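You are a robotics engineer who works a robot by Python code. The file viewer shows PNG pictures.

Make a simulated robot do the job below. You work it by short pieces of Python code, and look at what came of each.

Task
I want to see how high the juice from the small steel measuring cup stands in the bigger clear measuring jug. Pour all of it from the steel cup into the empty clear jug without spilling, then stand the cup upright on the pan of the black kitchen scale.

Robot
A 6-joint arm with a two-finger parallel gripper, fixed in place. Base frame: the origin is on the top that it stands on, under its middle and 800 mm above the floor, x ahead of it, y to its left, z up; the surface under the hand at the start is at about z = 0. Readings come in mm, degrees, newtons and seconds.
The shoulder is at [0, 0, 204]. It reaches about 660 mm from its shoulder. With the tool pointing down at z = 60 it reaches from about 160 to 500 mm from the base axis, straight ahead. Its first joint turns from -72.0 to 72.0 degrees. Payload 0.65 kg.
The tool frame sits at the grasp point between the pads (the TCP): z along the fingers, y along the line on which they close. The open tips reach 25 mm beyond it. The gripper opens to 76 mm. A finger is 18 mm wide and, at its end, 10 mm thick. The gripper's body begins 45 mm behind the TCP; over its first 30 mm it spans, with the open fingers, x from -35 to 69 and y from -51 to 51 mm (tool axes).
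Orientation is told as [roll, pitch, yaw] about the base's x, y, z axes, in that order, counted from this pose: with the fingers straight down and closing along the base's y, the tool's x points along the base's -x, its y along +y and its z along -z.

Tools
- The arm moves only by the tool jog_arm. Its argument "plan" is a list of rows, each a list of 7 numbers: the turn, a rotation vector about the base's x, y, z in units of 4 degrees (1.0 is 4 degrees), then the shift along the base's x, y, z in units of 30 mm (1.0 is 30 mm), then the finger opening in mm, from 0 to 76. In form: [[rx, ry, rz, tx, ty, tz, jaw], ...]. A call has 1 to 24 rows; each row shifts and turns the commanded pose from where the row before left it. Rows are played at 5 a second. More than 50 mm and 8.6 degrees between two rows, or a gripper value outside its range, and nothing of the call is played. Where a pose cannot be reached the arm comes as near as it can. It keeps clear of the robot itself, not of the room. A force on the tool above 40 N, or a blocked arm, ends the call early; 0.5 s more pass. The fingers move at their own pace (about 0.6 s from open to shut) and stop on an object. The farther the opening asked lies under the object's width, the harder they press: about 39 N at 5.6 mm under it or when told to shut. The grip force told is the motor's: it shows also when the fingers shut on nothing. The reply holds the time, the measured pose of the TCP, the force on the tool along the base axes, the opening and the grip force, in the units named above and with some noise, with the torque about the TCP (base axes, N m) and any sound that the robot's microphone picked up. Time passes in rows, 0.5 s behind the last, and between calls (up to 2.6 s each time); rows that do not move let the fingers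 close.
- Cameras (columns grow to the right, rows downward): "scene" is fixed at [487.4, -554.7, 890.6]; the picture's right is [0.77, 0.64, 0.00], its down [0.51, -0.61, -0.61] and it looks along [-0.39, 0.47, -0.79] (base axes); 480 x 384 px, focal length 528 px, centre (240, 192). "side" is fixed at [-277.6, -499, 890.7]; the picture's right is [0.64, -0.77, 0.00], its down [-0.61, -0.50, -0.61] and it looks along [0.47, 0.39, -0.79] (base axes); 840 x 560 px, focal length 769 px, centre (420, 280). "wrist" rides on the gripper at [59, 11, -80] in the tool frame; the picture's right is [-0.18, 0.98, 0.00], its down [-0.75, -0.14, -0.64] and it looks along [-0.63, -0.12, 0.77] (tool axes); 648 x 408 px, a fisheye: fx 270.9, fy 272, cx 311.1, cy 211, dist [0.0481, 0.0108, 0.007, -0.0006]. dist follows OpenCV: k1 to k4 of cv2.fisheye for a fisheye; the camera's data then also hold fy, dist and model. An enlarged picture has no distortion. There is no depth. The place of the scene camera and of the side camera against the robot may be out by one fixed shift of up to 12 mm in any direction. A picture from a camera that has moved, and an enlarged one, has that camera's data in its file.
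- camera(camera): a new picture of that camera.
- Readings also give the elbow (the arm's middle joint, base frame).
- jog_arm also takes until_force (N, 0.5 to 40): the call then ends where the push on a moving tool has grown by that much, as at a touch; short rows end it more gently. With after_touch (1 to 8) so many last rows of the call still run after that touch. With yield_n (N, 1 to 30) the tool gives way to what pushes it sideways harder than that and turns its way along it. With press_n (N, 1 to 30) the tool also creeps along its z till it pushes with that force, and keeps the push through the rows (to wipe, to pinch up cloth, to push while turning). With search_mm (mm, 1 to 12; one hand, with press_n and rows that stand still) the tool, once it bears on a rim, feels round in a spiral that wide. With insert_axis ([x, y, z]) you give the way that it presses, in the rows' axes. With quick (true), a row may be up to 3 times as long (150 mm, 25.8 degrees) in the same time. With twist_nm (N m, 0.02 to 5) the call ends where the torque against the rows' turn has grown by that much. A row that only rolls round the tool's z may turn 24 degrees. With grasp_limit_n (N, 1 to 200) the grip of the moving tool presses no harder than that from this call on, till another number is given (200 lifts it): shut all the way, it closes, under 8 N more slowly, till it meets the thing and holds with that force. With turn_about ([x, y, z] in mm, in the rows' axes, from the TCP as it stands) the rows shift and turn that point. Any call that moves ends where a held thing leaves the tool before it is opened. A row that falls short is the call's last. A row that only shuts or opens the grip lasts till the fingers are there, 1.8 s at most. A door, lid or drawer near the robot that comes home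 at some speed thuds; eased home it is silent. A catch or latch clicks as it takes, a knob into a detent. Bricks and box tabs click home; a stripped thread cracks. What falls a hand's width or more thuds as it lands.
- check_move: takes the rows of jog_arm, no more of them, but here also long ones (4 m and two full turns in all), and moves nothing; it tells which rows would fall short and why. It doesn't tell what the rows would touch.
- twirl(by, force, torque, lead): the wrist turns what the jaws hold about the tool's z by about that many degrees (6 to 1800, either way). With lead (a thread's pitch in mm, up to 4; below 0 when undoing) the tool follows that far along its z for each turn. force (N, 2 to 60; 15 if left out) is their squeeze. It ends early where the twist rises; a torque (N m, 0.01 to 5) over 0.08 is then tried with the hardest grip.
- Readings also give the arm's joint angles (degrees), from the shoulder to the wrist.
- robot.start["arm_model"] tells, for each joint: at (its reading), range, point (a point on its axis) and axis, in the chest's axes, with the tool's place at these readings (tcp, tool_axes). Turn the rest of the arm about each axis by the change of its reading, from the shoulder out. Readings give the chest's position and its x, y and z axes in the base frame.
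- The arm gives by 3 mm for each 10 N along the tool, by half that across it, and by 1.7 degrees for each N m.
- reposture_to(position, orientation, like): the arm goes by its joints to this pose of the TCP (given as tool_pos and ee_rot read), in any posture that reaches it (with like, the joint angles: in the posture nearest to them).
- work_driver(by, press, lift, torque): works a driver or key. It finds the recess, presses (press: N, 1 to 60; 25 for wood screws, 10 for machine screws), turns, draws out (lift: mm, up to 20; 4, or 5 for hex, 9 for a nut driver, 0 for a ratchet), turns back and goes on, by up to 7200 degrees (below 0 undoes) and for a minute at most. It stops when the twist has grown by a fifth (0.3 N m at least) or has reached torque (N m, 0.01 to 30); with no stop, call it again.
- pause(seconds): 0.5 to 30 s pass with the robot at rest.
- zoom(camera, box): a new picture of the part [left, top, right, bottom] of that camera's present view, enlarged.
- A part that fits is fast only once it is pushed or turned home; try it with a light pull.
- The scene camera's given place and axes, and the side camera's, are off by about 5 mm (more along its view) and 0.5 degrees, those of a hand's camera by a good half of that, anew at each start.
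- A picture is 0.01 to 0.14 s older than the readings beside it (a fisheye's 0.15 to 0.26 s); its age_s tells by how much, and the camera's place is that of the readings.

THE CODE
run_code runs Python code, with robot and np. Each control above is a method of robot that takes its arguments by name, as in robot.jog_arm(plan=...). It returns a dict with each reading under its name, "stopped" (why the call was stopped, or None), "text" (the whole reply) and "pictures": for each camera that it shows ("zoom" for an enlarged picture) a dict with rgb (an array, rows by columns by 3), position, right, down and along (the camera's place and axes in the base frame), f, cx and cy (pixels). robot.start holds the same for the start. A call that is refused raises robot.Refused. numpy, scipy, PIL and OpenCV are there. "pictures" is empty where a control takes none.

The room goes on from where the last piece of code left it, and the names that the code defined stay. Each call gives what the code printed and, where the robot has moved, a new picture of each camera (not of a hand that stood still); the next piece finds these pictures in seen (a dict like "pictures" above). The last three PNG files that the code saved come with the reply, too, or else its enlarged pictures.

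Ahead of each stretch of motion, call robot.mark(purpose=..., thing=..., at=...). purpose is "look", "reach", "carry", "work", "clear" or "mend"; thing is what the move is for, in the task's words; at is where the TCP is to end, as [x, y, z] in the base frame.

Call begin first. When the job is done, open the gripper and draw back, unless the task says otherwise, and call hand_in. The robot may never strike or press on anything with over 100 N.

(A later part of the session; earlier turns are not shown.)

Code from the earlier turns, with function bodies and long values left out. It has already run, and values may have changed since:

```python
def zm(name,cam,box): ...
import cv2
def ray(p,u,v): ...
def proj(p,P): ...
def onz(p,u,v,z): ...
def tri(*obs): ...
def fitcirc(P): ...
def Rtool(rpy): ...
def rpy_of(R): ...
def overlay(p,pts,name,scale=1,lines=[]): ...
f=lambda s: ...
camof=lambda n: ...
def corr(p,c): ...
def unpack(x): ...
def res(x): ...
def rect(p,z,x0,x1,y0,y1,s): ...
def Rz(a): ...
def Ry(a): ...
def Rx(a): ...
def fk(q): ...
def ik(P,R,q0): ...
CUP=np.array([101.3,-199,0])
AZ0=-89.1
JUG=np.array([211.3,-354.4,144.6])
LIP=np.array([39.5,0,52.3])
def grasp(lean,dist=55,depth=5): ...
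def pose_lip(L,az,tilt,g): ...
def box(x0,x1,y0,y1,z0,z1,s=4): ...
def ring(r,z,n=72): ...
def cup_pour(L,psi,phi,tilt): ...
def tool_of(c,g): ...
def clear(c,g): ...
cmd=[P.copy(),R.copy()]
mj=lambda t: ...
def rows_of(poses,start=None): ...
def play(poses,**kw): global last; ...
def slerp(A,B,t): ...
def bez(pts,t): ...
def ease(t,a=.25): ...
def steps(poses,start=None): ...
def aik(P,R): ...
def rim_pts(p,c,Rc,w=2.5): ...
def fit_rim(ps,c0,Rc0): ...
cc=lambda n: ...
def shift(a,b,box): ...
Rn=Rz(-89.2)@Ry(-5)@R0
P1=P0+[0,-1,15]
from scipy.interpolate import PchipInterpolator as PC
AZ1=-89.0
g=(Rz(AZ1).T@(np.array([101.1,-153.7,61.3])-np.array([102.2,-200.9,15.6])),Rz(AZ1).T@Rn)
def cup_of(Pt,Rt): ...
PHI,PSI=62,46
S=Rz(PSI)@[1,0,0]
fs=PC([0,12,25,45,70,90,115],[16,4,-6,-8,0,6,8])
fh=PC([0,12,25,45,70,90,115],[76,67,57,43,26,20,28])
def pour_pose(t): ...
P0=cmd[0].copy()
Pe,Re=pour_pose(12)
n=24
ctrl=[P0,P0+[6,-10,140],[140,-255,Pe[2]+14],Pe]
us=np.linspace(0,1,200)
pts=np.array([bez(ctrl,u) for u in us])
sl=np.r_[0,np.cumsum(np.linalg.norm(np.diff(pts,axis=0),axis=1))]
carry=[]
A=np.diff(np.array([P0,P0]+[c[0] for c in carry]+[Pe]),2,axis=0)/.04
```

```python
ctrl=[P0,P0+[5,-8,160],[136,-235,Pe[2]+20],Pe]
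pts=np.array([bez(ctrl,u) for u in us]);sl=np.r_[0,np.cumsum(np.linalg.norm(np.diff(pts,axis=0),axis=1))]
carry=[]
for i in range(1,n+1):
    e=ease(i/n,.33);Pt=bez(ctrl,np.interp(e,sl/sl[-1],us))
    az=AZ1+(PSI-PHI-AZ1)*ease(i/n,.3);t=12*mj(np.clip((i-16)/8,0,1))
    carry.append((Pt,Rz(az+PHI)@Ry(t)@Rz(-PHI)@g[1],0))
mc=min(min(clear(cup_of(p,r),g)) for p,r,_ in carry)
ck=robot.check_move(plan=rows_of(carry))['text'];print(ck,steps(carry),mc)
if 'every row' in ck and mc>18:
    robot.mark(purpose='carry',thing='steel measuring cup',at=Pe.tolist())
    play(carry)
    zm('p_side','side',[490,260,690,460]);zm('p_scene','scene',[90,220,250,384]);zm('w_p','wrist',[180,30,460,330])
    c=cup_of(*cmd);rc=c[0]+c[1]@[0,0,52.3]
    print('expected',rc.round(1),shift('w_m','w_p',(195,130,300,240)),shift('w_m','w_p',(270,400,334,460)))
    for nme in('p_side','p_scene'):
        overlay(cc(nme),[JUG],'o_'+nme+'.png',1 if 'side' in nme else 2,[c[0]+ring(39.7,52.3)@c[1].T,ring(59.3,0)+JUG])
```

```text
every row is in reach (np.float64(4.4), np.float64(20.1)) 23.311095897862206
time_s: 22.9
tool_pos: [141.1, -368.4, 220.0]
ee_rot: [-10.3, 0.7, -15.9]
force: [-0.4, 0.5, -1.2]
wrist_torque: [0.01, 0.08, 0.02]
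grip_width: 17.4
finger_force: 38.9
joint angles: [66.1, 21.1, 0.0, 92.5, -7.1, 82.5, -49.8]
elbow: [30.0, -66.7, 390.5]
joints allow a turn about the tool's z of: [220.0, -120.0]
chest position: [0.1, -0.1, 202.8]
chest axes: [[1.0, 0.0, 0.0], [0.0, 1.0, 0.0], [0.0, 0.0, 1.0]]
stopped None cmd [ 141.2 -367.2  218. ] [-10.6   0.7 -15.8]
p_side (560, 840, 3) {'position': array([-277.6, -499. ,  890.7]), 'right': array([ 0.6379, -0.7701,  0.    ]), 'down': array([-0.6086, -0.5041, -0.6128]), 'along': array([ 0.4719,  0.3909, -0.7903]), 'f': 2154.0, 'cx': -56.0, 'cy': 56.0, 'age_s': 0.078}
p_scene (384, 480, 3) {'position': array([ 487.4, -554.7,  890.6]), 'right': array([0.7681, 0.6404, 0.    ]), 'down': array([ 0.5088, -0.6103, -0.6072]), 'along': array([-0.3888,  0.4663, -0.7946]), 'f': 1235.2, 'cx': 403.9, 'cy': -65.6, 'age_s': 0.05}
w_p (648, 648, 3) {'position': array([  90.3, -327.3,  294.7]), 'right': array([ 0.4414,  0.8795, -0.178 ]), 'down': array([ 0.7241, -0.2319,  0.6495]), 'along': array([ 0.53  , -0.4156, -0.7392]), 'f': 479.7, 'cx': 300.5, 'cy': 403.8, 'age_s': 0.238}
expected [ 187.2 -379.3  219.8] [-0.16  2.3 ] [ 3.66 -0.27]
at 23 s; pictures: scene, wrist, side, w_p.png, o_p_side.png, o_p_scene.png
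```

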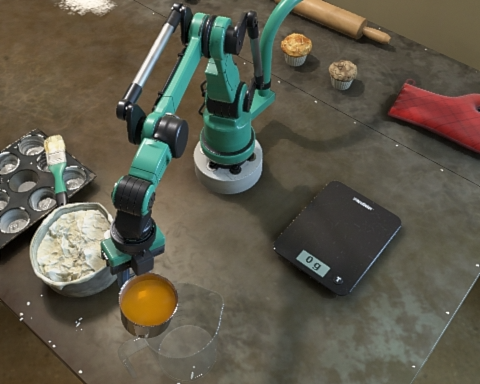

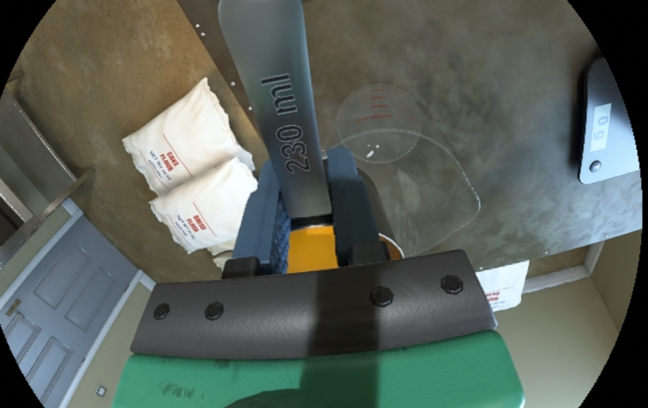

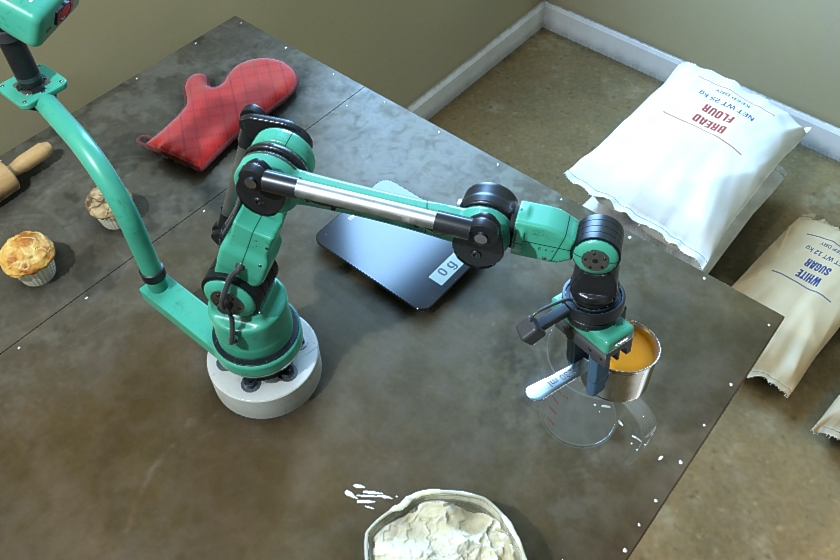

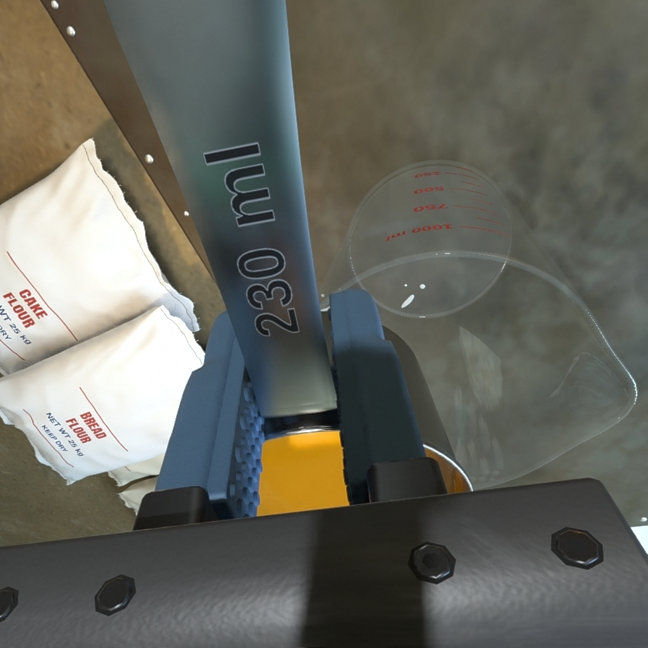

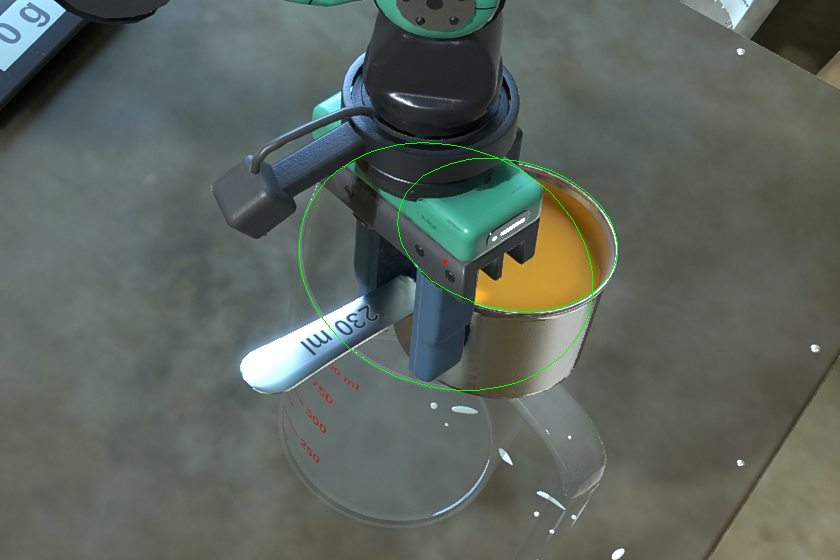

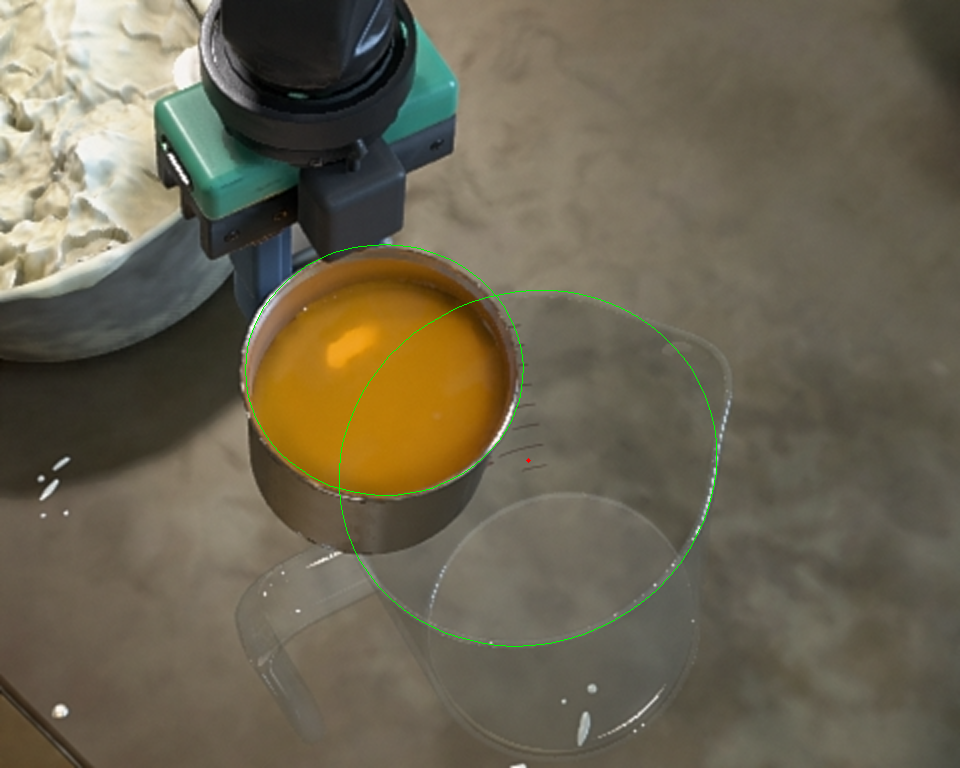

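```python
fs=PC([0,12,25,45,70,90,115],[16,4,-3,-4,3,8,8]);fh=PC([0,12,25,45,70,90,115],[76,67,56,42,26,20,26])
d=np.array([1,2.2,2.8,2.8]+[2.6]*10+[2.9,3.3,3.9,4.6,5.3,5.8,6,5.6,4.4,2.4]);ts=12+np.cumsum(d);print(ts.round())
poses=[(*pour_pose(t),0) for t in ts]
mc=min(min(clear(cup_of(p,r),g)) for p,r,_ in poses)
ck=robot.check_move(plan=rows_of(poses))['text'];print(ck,steps(poses),mc)
if 'every row' in ck and mc>12:
    robot.mark(purpose='work',thing='pour the juice from the steel cup into the clear jug',at=pour_pose(113)[0].tolist())
    play(poses)
    zm('p_side','side',[490,260,690,460]);zm('p_scene','scene',[100,220,260,384])
```

```text
[13. 15. 18. 21. 23. 26. 29. 31. 34. 36. 39. 42. 44. 47. 50. 53. 57. 62.
 67. 73. 79. 84. 89. 91.]
every row is in reach (np.float64(6.0), np.float64(8.1)) 13.142368225023194
time_s: 28.5
tool_pos: [183.0, -323.5, 226.8]
ee_rot: [-88.4, 27.9, -38.8]
force: [-0.3, 0.2, -0.2]
wrist_torque: [0.0, 0.02, 0.02]
grip_width: 17.3
finger_force: 38.4
joint angles: [34.3, 32.8, 0.0, 135.3, -88.6, 95.2, -27.6]
elbow: [87.4, -60.0, 371.1]
joints allow a turn about the tool's z of: [200.0, -140.0]
chest position: [0.1, -0.1, 202.8]
chest axes: [[1.0, 0.0, 0.0], [0.0, 1.0, 0.0], [0.0, 0.0, 1.0]]
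stopped None cmd [ 183.1 -323.7  226.6] [-88.5  27.8 -38.9]
p_side (560, 840, 3) {'position': array([-277.6, -499. ,  890.7]), 'right': array([ 0.6379, -0.7701,  0.    ]), 'down': array([-0.6086, -0.5041, -0.6128]), 'along': array([ 0.4719,  0.3909, -0.7903]), 'f': 2154.0, 'cx': -56.0, 'cy': 56.0, 'age_s': 0.09}
p_scene (384, 480, 3) {'position': array([ 487.4, -554.7,  890.6]), 'right': array([0.7681, 0.6404, 0.    ]), 'down': array([ 0.5088, -0.6103, -0.6072]), 'along': array([-0.3888,  0.4663, -0.7946]), 'f': 1235.2, 'cx': 380.5, 'cy': -65.6, 'age_s': 0.071}
at 29 s; pictures: scene, wrist, side, p_side.png, p_scene.png
```

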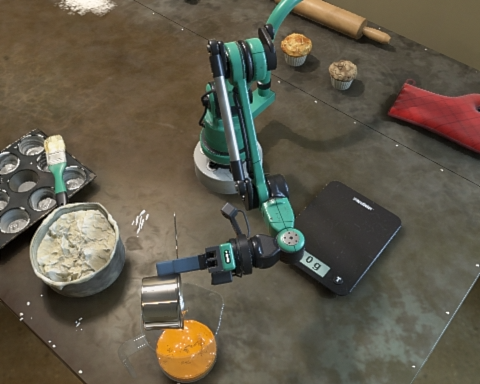

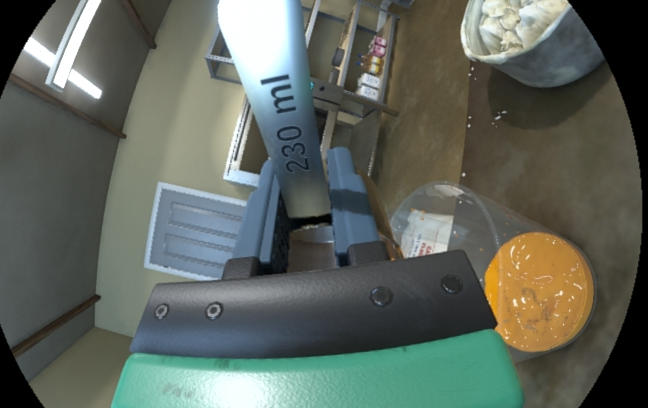

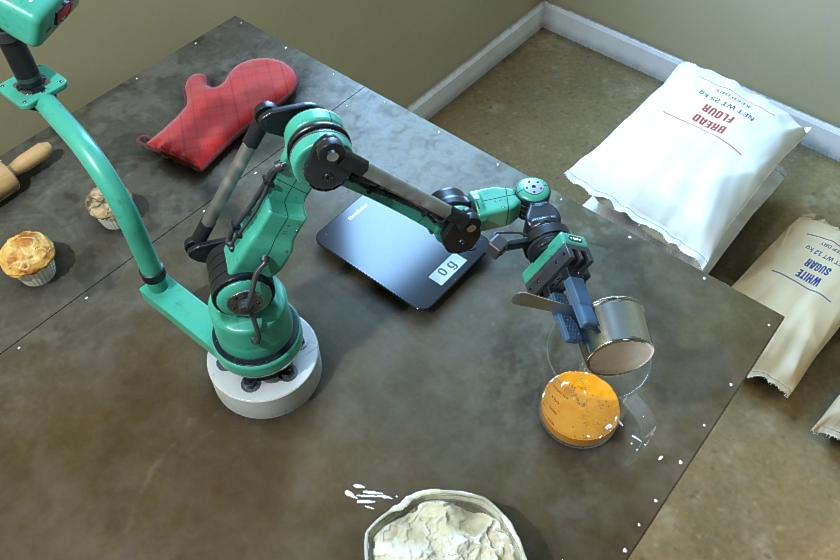

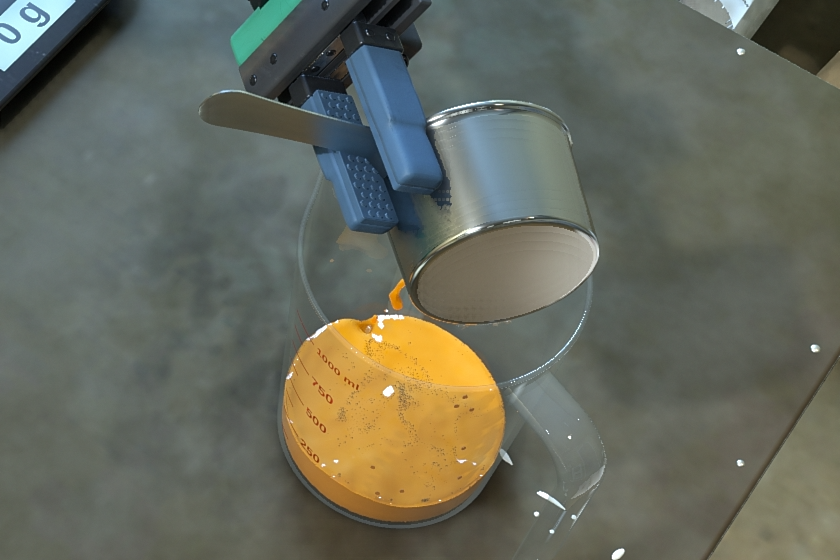

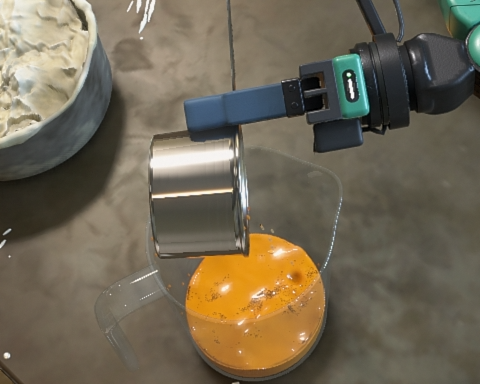

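```python
t0=ts[-1];n=7
poses=[(*pour_pose(t0+(115-t0)*ease(i/n,.35)),0) for i in range(1,n+1)]+[(*pour_pose(115),0)]*8
mc=min(min(clear(cup_of(p,r),g)) for p,r,_ in poses)
ck=robot.check_move(plan=rows_of(poses))['text'];print(ck,steps(poses),mc)
if 'every row' in ck and mc>12:
    robot.mark(purpose='work',thing='pour the juice from the steel cup into the clear jug',at=pour_pose(115)[0].tolist())
    play(poses)
    zm('p_side','side',[490,260,690,460]);zm('p_scene','scene',[120,260,244,384])
```

```text
every row is in reach (np.float64(5.3), np.float64(5.7)) 21.570577925019204
time_s: 34.9
tool_pos: [201.5, -305.5, 229.5]
ee_rot: [-115.7, 27.3, -51.6]
force: [0.0, 0.4, -1.0]
mean force: [0.1, 0.07, -0.37]
wrist_torque: [0.05, -0.01, 0.04]
grip_width: 17.3
finger_force: 39.3
joint angles: [31.9, 48.3, 0.0, 149.2, -112.9, 96.5, -32.6]
elbow: [128.1, -78.2, 338.1]
joints allow a turn about the tool's z of: [200.0, -140.0]
chest position: [0.1, -0.1, 202.8]
chest axes: [[1.0, 0.0, 0.0], [0.0, 1.0, 0.0], [0.0, 0.0, 1.0]]
stopped None cmd [ 201.  -305.3  229.5] [-115.6   27.3  -51.6]
p_side (560, 840, 3) {'position': array([-277.6, -499. ,  890.7]), 'right': array([ 0.6379, -0.7701,  0.    ]), 'down': array([-0.6086, -0.5041, -0.6128]), 'along': array([ 0.4719,  0.3909, -0.7903]), 'f': 2154.0, 'cx': -56.0, 'cy': 56.0, 'age_s': 0.072}
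p_scene (384, 480, 3) {'position': array([ 487.4, -554.7,  890.6]), 'right': array([0.7681, 0.6404, 0.    ]), 'down': array([ 0.5088, -0.6103, -0.6072]), 'along': array([-0.3888,  0.4663, -0.7946]), 'f': 1633.6, 'cx': 419.6, 'cy': -210.6, 'age_s': 0.081}
at 35 s; pictures: scene, wrist, side, p_side.png, p_scene.png
```

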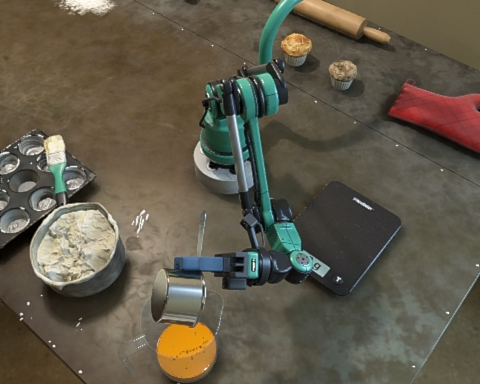

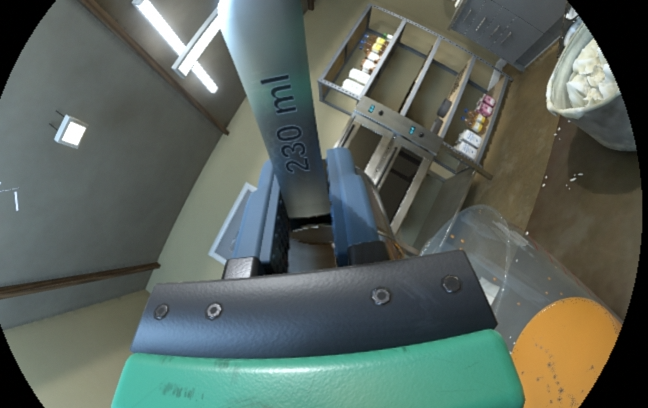

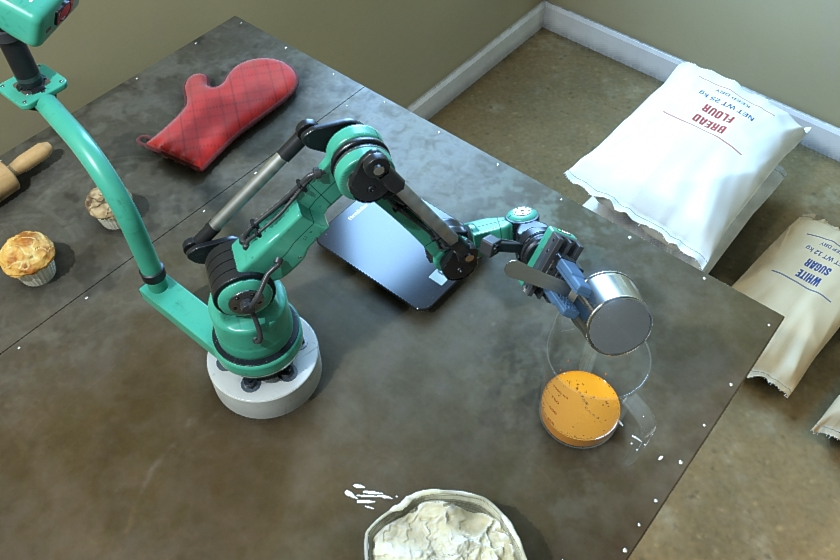

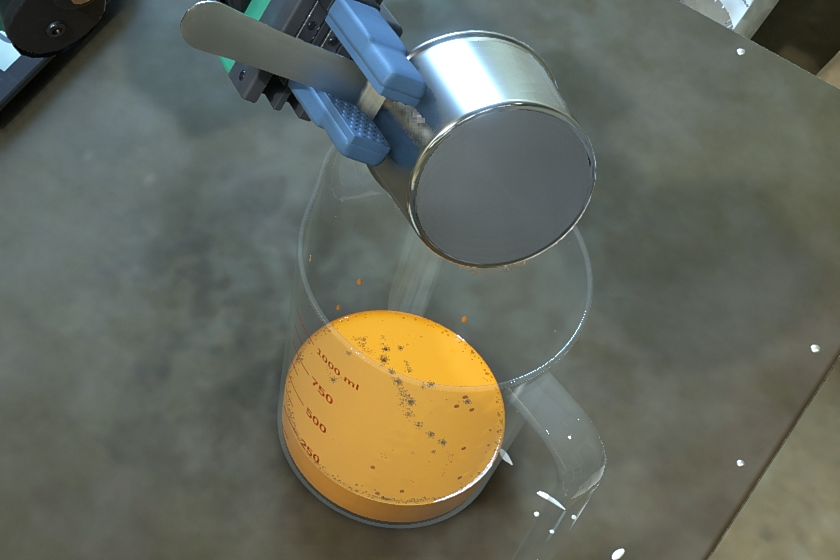

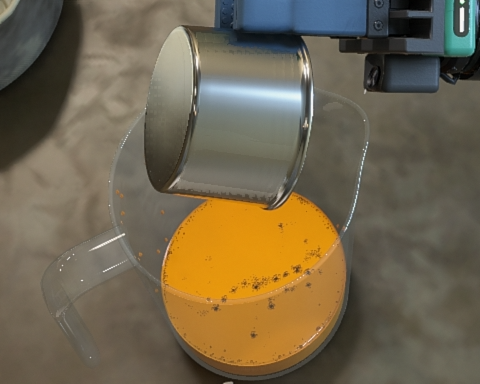

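```python
AZ2=PSI-PHI
Ps,Rs=tool_of((np.array([278,10,18.8]),Rz(AZ2)),g)
P0=cmd[0].copy();Pe=Ps+[0,0,10];n=24
ctrl=[P0,P0+[-8,-5,45],[232,-150,290],Pe+[0,0,130],Pe]
pts=np.array([bez(ctrl,u) for u in us]);sl=np.r_[0,np.cumsum(np.linalg.norm(np.diff(pts,axis=0),axis=1))]
v=np.interp(np.arange(1,n+1),[0,5,11,18,24.3],[0,.14,1,1,0]);e=np.cumsum(v)/v.sum()
poses=[]
for i in range(1,n+1):
    t=115*(1-ease(min(1,i/17),.18))
    poses.append((bez(ctrl,np.interp(e[i-1],sl/sl[-1],us)),Rz(PSI)@Ry(t)@Rz(-PHI)@g[1],0))
cl=[min(clear(cup_of(p,r),g)) for p,r,_ in poses];print(np.round(cl))
ck=robot.check_move(plan=rows_of(poses))['text'];print(ck,steps(poses),Ps)
if 'every row' in ck and min(cl)>18:
    robot.mark(purpose='carry',thing='steel measuring cup to the pan of the kitchen scale',at=Ps.tolist())
    play(poses)
    zm('s_side','side',[305,150,505,320]);zm('s_scene','scene',[275,170,405,300]);zm('w_s','wrist',[180,30,460,330])
    c=cup_of(*cmd);rc=c[0]+c[1]@[0,0,52.3];print(rc)
    try: print(fit_rim([cc('s_side'),cc('s_scene')],rc,Rz(AZ2)))
    except Exception as ex: print(ex)
```

```text
[ 23.  27.  35.  42.  40.  44.  46.  40.  43.  60.  79.  96. 117. 142.
 170. 197. 219. 237. 248. 254. 257. 259. 259. 259.]
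every row is in reach (np.float64(8.2), np.float64(31.2)) [232.54080664  22.74800923  64.5       ]
time_s: 40.1
tool_pos: [233.9, 23.0, 75.3]
ee_rot: [-0.2, -5.2, -16.1]
force: [0.5, -0.1, -1.8]
wrist_torque: [-0.01, -0.02, 0.0]
grip_width: 17.3
finger_force: 38.9
joint angles: [-7.1, 1.9, 0.0, 145.1, -2.2, 85.3, 23.4]
elbow: [6.1, 0.4, 402.4]
joints allow a turn about the tool's z of: [150.0, -190.0]
chest position: [0.1, -0.1, 202.8]
chest axes: [[1.0, 0.0, 0.0], [0.0, 1.0, 0.0], [0.0, 0.0, 1.0]]
stopped None cmd [232.5  22.7  74.5] [  0.   -5.  -16.2]
s_side (560, 840, 3) {'position': array([-277.6, -499. ,  890.7]), 'right': array([ 0.6379, -0.7701,  0.    ]), 'down': array([-0.6086, -0.5041, -0.6128]), 'along': array([ 0.4719,  0.3909, -0.7903]), 'f': 2534.1, 'cx': 469.4, 'cy': 428.2, 'age_s': 0.098}
s_scene (384, 480, 3) {'position': array([ 487.4, -554.7,  890.6]), 'right': array([0.7681, 0.6404, 0.    ]), 'down': array([ 0.5088, -0.6103, -0.6072]), 'along': array([-0.3888,  0.4663, -0.7946]), 'f': 1558.2, 'cx': -55.4, 'cy': 65.0, 'age_s': 0.041}
w_s (648, 648, 3) {'position': array([173.1,  52.3, 148.7]), 'right': array([0.4515, 0.8922, 0.015 ]), 'down': array([ 0.6245, -0.328 ,  0.7089]), 'along': array([ 0.6373, -0.3107, -0.7052]), 'f': 479.7, 'cx': 300.5, 'cy': 403.8, 'age_s': 0.262}
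[278.   10.   81.1]
(array([279.4,   8.9,  79.5,  -0.4,  -0.4]), 40, np.float64(0.13))
at 40 s; pictures: scene, wrist, side, s_side.png, s_scene.png, w_s.png
```

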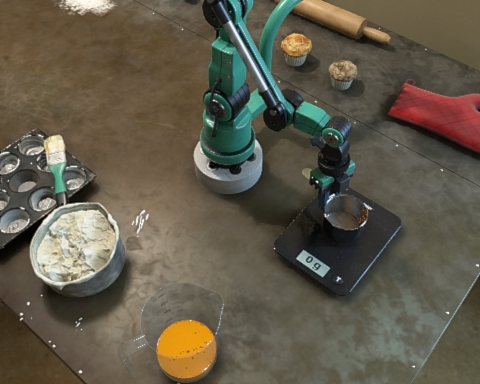

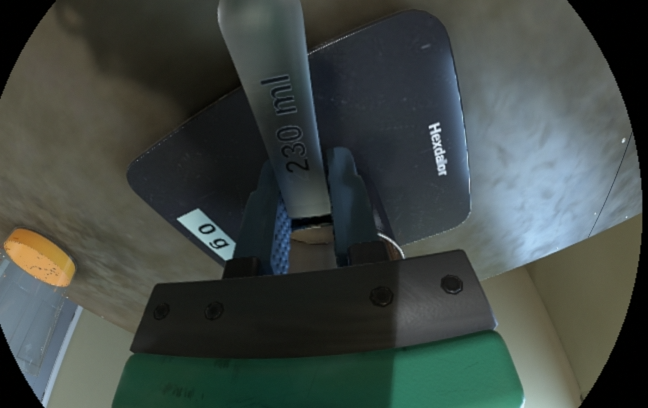

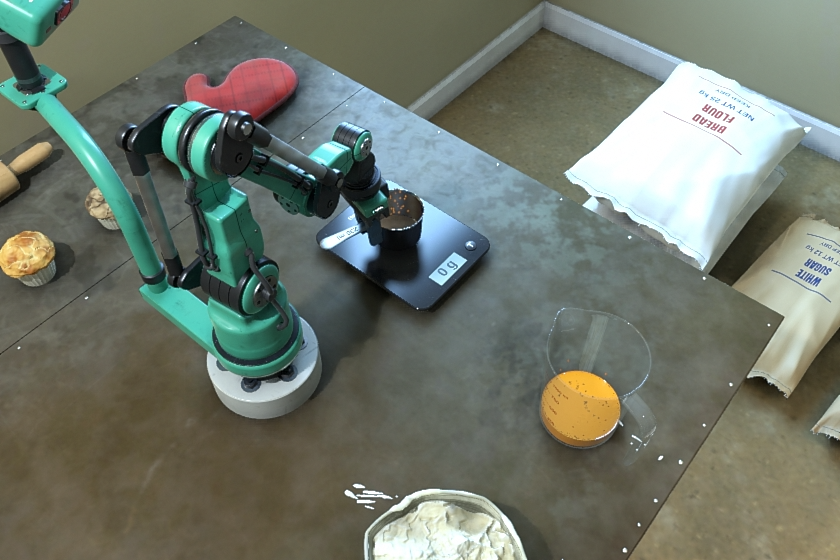

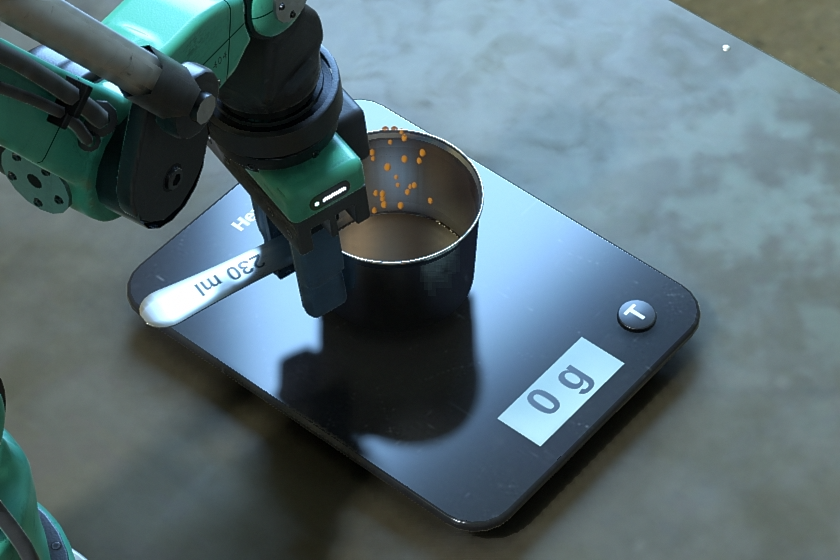

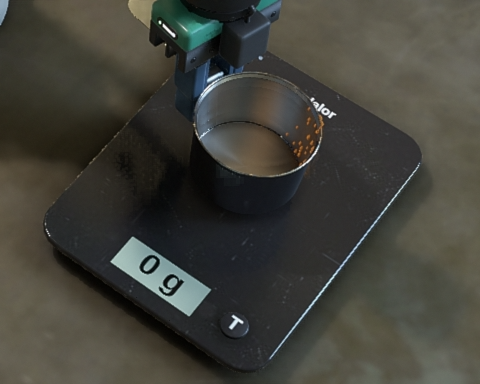

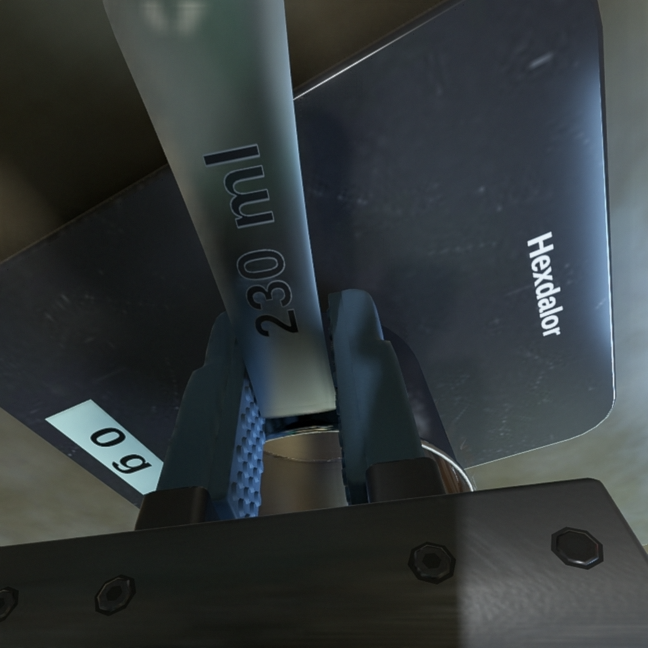

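```python
P0=cmd[0].copy();dz=np.cumsum([2,2.5,2,1,1,1,1,1,1,1])
robot.mark(purpose='carry',thing='steel measuring cup to the pan of the kitchen scale',at=Ps.tolist())
play([(P0-[0,0,z],Rs,0) for z in dz],until_force=2.5)
zm('s_side','side',[305,150,505,320]);zm('s_scene','scene',[275,170,405,300])
print(fit_rim([cc('s_side'),cc('s_scene')],np.array([279,9,71.]),Rz(AZ2)))
```

```text
time_s: 42.4
tool_pos: [232.3, 22.9, 64.2]
ee_rot: [-0.2, -5.2, -16.1]
force: [-0.2, 0.9, -0.5]
wrist_torque: [0.02, 0.04, 0.01]
grip_width: 17.3
finger_force: 39.2
joint angles: [-7.1, 5.9, 0.0, 150.2, -2.2, 85.2, 23.5]
elbow: [18.6, 3.2, 402.9]
joints allow a turn about the tool's z of: [140.0, -190.0]
chest position: [0.1, -0.1, 202.8]
chest axes: [[1.0, 0.0, 0.0], [0.0, 1.0, 0.0], [0.0, 0.0, 1.0]]
stopped in row 9: the force on the tool changed by as much as was asked; the commanded pose now lies on the row's line, as far along as the tool got
stopped stopped in row 9: the force on the tool changed by as much as was asked; the commanded pose now lies on the row's line, as far along as the tool got cmd [232.3  22.9  64.2] [ -0.2  -5.2 -16.1]
s_side (560, 840, 3) {'position': array([-277.6, -499. ,  890.7]), 'right': array([ 0.6379, -0.7701,  0.    ]), 'down': array([-0.6086, -0.5041, -0.6128]), 'along': array([ 0.4719,  0.3909, -0.7903]), 'f': 2534.1, 'cx': 469.4, 'cy': 428.2, 'age_s': 0.096}
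s_scene (384, 480, 3) {'position': array([ 487.4, -554.7,  890.6]), 'right': array([0.7681, 0.6404, 0.    ]), 'down': array([ 0.5088, -0.6103, -0.6072]), 'along': array([-0.3888,  0.4663, -0.7946]), 'f': 1558.2, 'cx': -55.4, 'cy': 65.0, 'age_s': 0.039}
(array([ 2.786e+02,  9.000e+00,  6.940e+01, -2.000e-01, -8.000e-01]), 29, np.float64(0.13))
at 42 s; pictures: scene, wrist, side, s_side.png, s_scene.png
```

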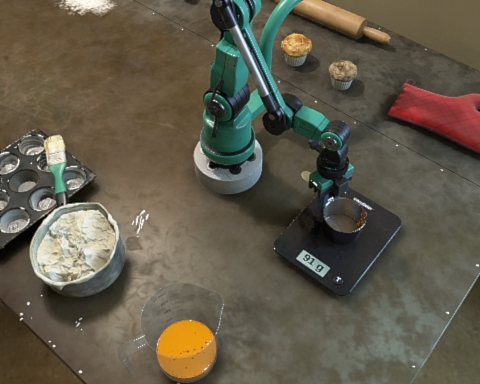

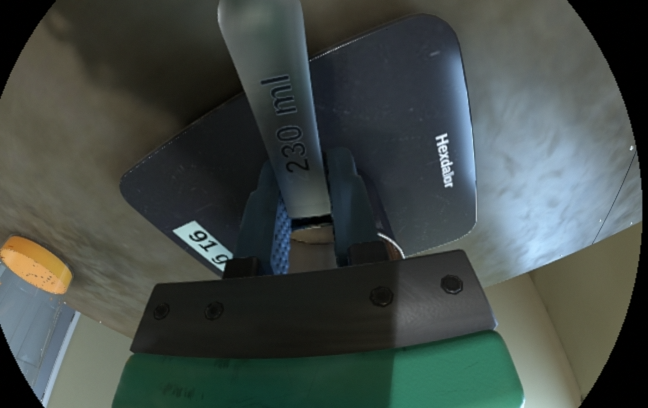

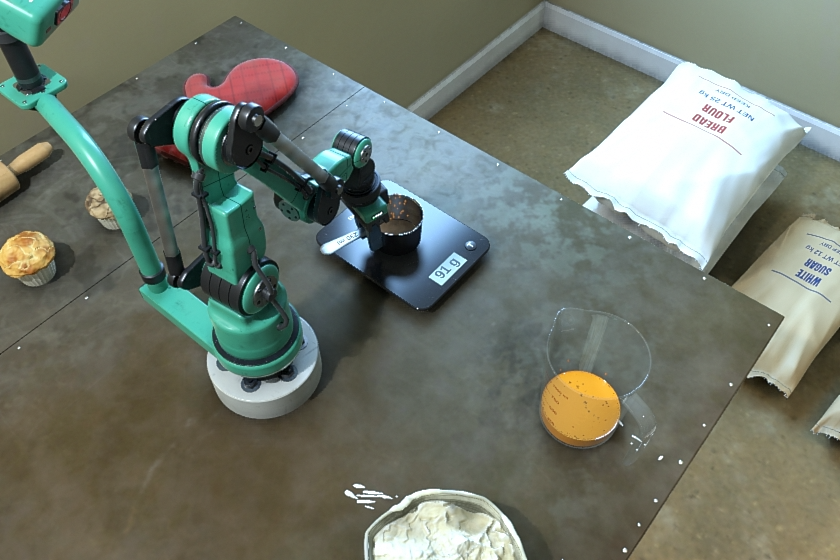

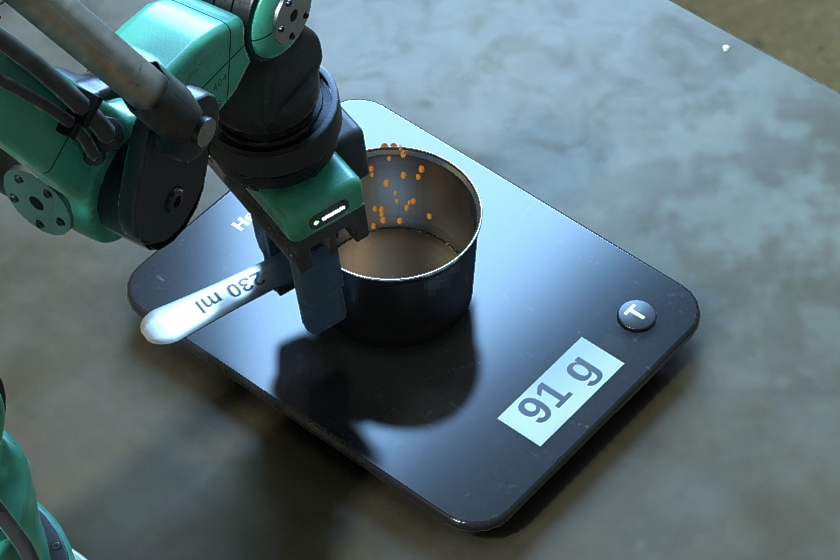

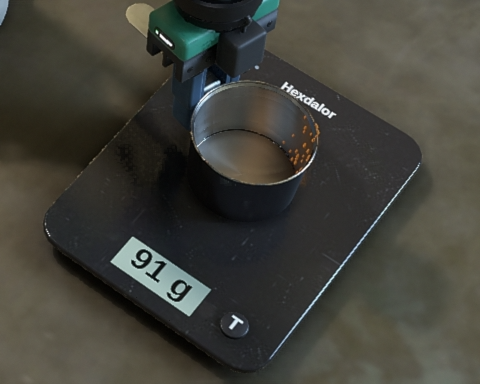

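```python
P0,R_0=cmd[0].copy(),cmd[1].copy();D=Rz(AZ2)@[1,0,0];Pe=P0-D*22+[0,0,130];n=9
poses=[(P0,R_0,46)]+[(bez([P0,P0-D*12+[0,0,35],Pe],ease(i/n,.4)),R_0,46 if i<3 else 76) for i in range(1,n+1)]
ck=robot.check_move(plan=rows_of(poses))['text'];print(ck,steps(poses))
if 'every row' in ck:
    robot.mark(purpose='clear',thing='steel measuring cup',at=Pe.tolist())
    play(poses)
    zm('e_scene','scene',[275,170,405,300]);zm('e_side','side',[370,280,700,500]);zm('e_jug','scene',[110,260,250,384])
    overlay(cc('e_jug'),[],'e_jug.png',2,[ring(59.3,0)+JUG])
```

```text
every row is in reach (np.float64(0.0), np.float64(28.1))
time_s: 45.4
tool_pos: [212.1, 28.3, 194.5]
ee_rot: [0.1, -5.0, -16.2]
force: [0.3, 0.2, 0.2]
wrist_torque: [0.0, 0.02, -0.02]
grip_width: 76.0
finger_force: 0.0
joint angles: [-9.3, -29.4, 0.0, 95.4, -2.1, 85.5, 25.6]
elbow: [-96.6, -13.8, 379.3]
joints allow a turn about the tool's z of: [140.0, -190.0]
chest position: [0.1, -0.1, 202.8]
chest axes: [[1.0, 0.0, 0.0], [0.0, 1.0, 0.0], [0.0, 0.0, 1.0]]
stopped None cmd [211.2  29.  194.2] [ -0.2  -5.2 -16.1]
e_scene (384, 480, 3) {'position': array([ 487.4, -554.7,  890.6]), 'right': array([0.7681, 0.6404, 0.    ]), 'down': array([ 0.5088, -0.6103, -0.6072]), 'along': array([-0.3888,  0.4663, -0.7946]), 'f': 1558.2, 'cx': -55.4, 'cy': 65.0, 'age_s': 0.07}
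e_side (560, 840, 3) {'position': array([-277.6, -499. ,  890.7]), 'right': array([ 0.6379, -0.7701,  0.    ]), 'down': array([-0.6086, -0.5041, -0.6128]), 'along': array([ 0.4719,  0.3909, -0.7903]), 'f': 1958.2, 'cx': 127.3, 'cy': 0.0, 'age_s': 0.061}
e_jug (384, 480, 3) {'position': array([ 487.4, -554.7,  890.6]), 'right': array([0.7681, 0.6404, 0.    ]), 'down': array([ 0.5088, -0.6103, -0.6072]), 'along': array([-0.3888,  0.4663, -0.7946]), 'f': 1633.6, 'cx': 425.8, 'cy': -210.6, 'age_s': 0.07}
at 45 s; pictures: scene, wrist, side, e_scene.png, e_side.png, e_jug.png
```

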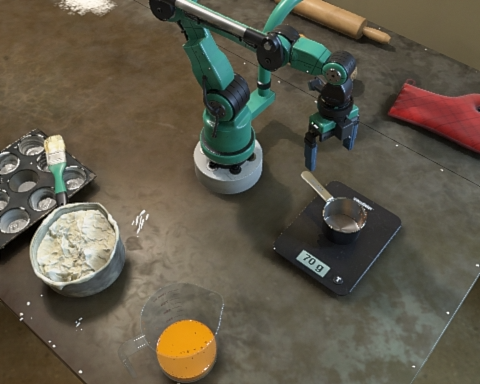

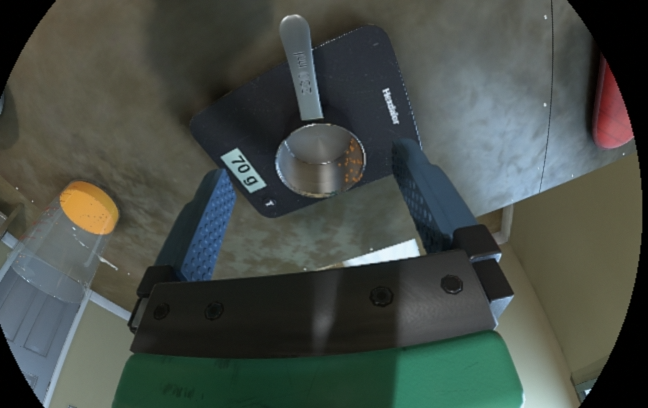

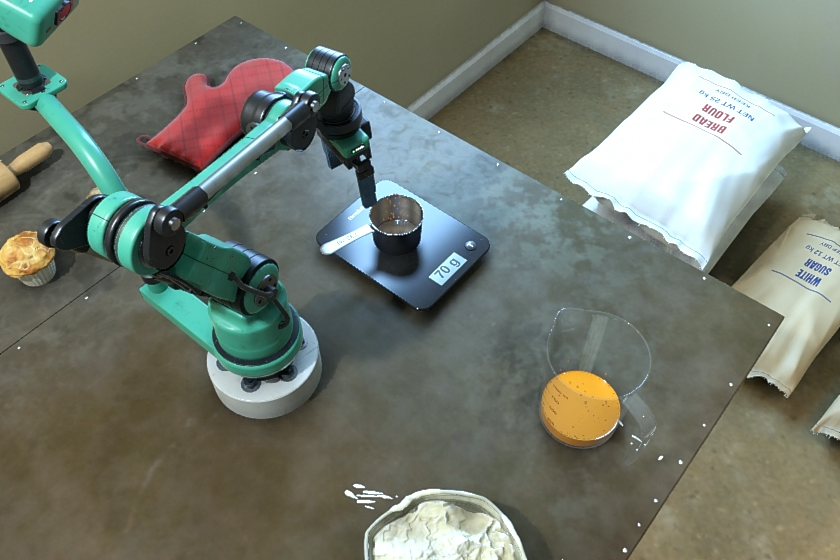

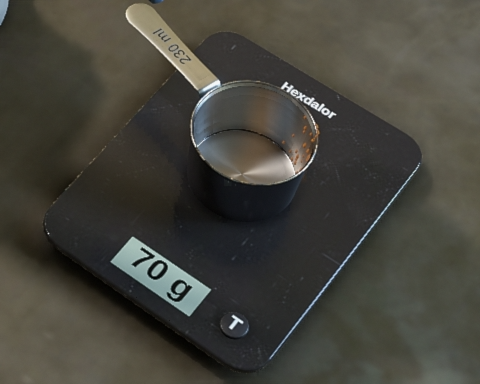

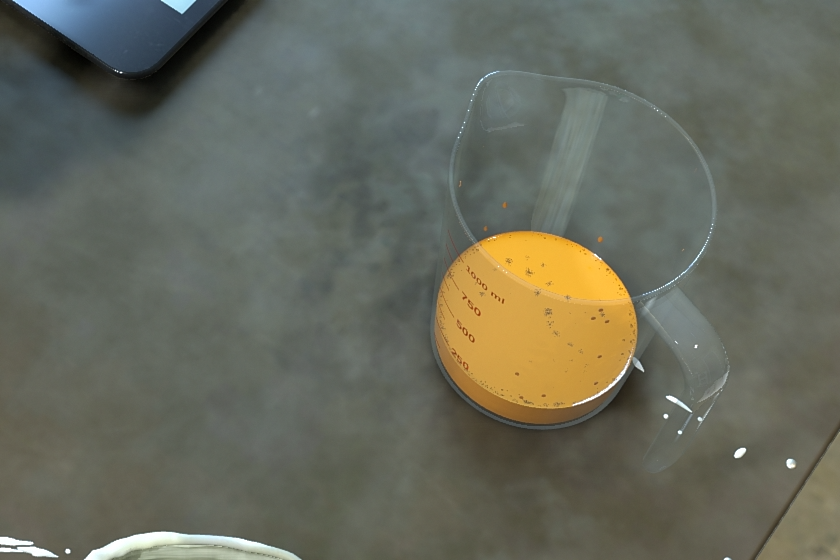

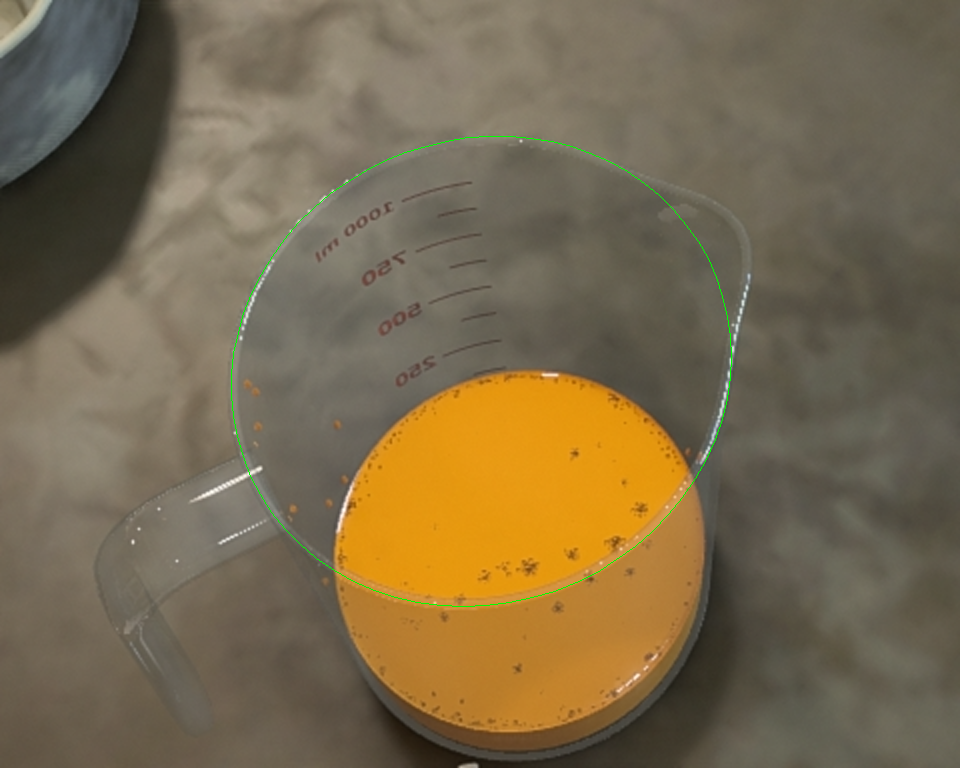

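```python
a=[(337,550),(352,480),(400,415),(470,378),(535,371),(610,392),(670,440),(705,525),(690,620),(620,695),(510,733),(420,708),(360,640)]
b=[(470,247),(500,234),(530,231),(580,244),(620,279),(636,325),(620,375),(590,399),(545,408),(500,397)]
for z in(16,19,22,25,28):
    print(z,fitcirc([onz(cc('e_jug'),u/2,v/2,z) for u,v in a]),fitcirc([onz(cc('e_side'),u,v,z) for u,v in b]))
for k in('scene','side'):
    def om(p):
        h=cv2.cvtColor(np.asarray(p['rgb']).astype(np.uint8),cv2.COLOR_RGB2HSV);return ((h[...,0]>8)&(h[...,0]<25)&(h[...,1]>150)&(h[...,2]>110)).astype(np.uint8)
    m=om(seen[k])&(1-cv2.dilate(om(robot.start['pictures'][k]),np.ones((7,7),np.uint8)))
    print(k,cv2.connectedComponentsWithStats(m)[2][1:].tolist())
zm('w_e','wrist',[10,165,140,310])
```

```text
16 (array([ 208.5, -352.7,   49.9]), np.float64(1.34)) (array([ 215.4, -352.9,   49.7]), np.float64(0.58))
19 (array([ 209.4, -353.3,   49.7]), np.float64(1.33)) (array([ 213.7, -353.4,   49.6]), np.float64(0.58))
22 (array([ 210.4, -354. ,   49.5]), np.float64(1.33)) (array([ 212. , -353.9,   49.4]), np.float64(0.58))
25 (array([ 211.3, -354.7,   49.3]), np.float64(1.32)) (array([ 210.3, -354.4,   49.2]), np.float64(0.58))
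28 (array([ 212.3, -355.4,   49.2]), np.float64(1.32)) (array([ 208.6, -354.8,   49.1]), np.float64(0.58))
scene [[156, 320, 59, 59, 2701], [210, 365, 1, 1, 1]]
side [[543, 371, 76, 74, 4248], [543, 407, 1, 1, 1], [543, 409, 1, 1, 1]]
w_e (648, 648, 3) {'position': array([151.1,  58.3, 268.1]), 'right': array([0.4502, 0.8927, 0.0168]), 'down': array([ 0.6272, -0.3295,  0.7057]), 'along': array([ 0.6356, -0.3072, -0.7083]), 'f': 604.9, 'cx': 1079.9, 'cy': 225.8, 'age_s': 0.258}
at 45 s; pictures: w_e.png
```

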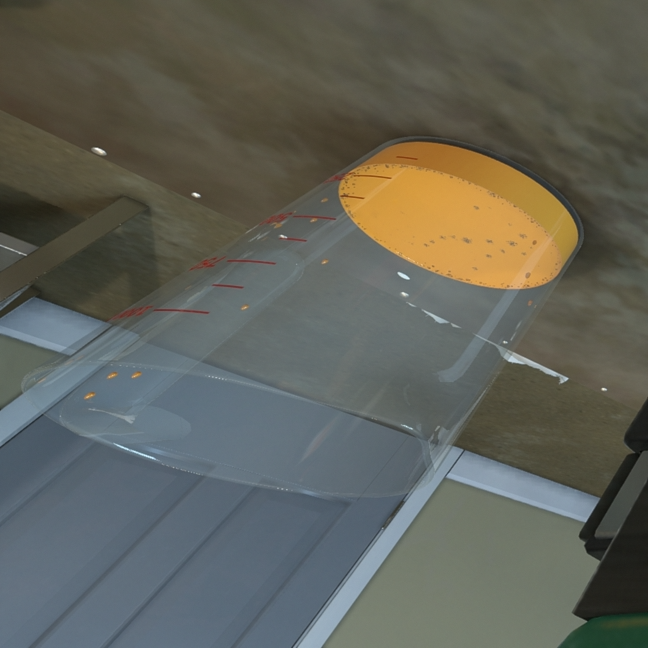

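Request:
hand_in()

```text
Handed in.
```

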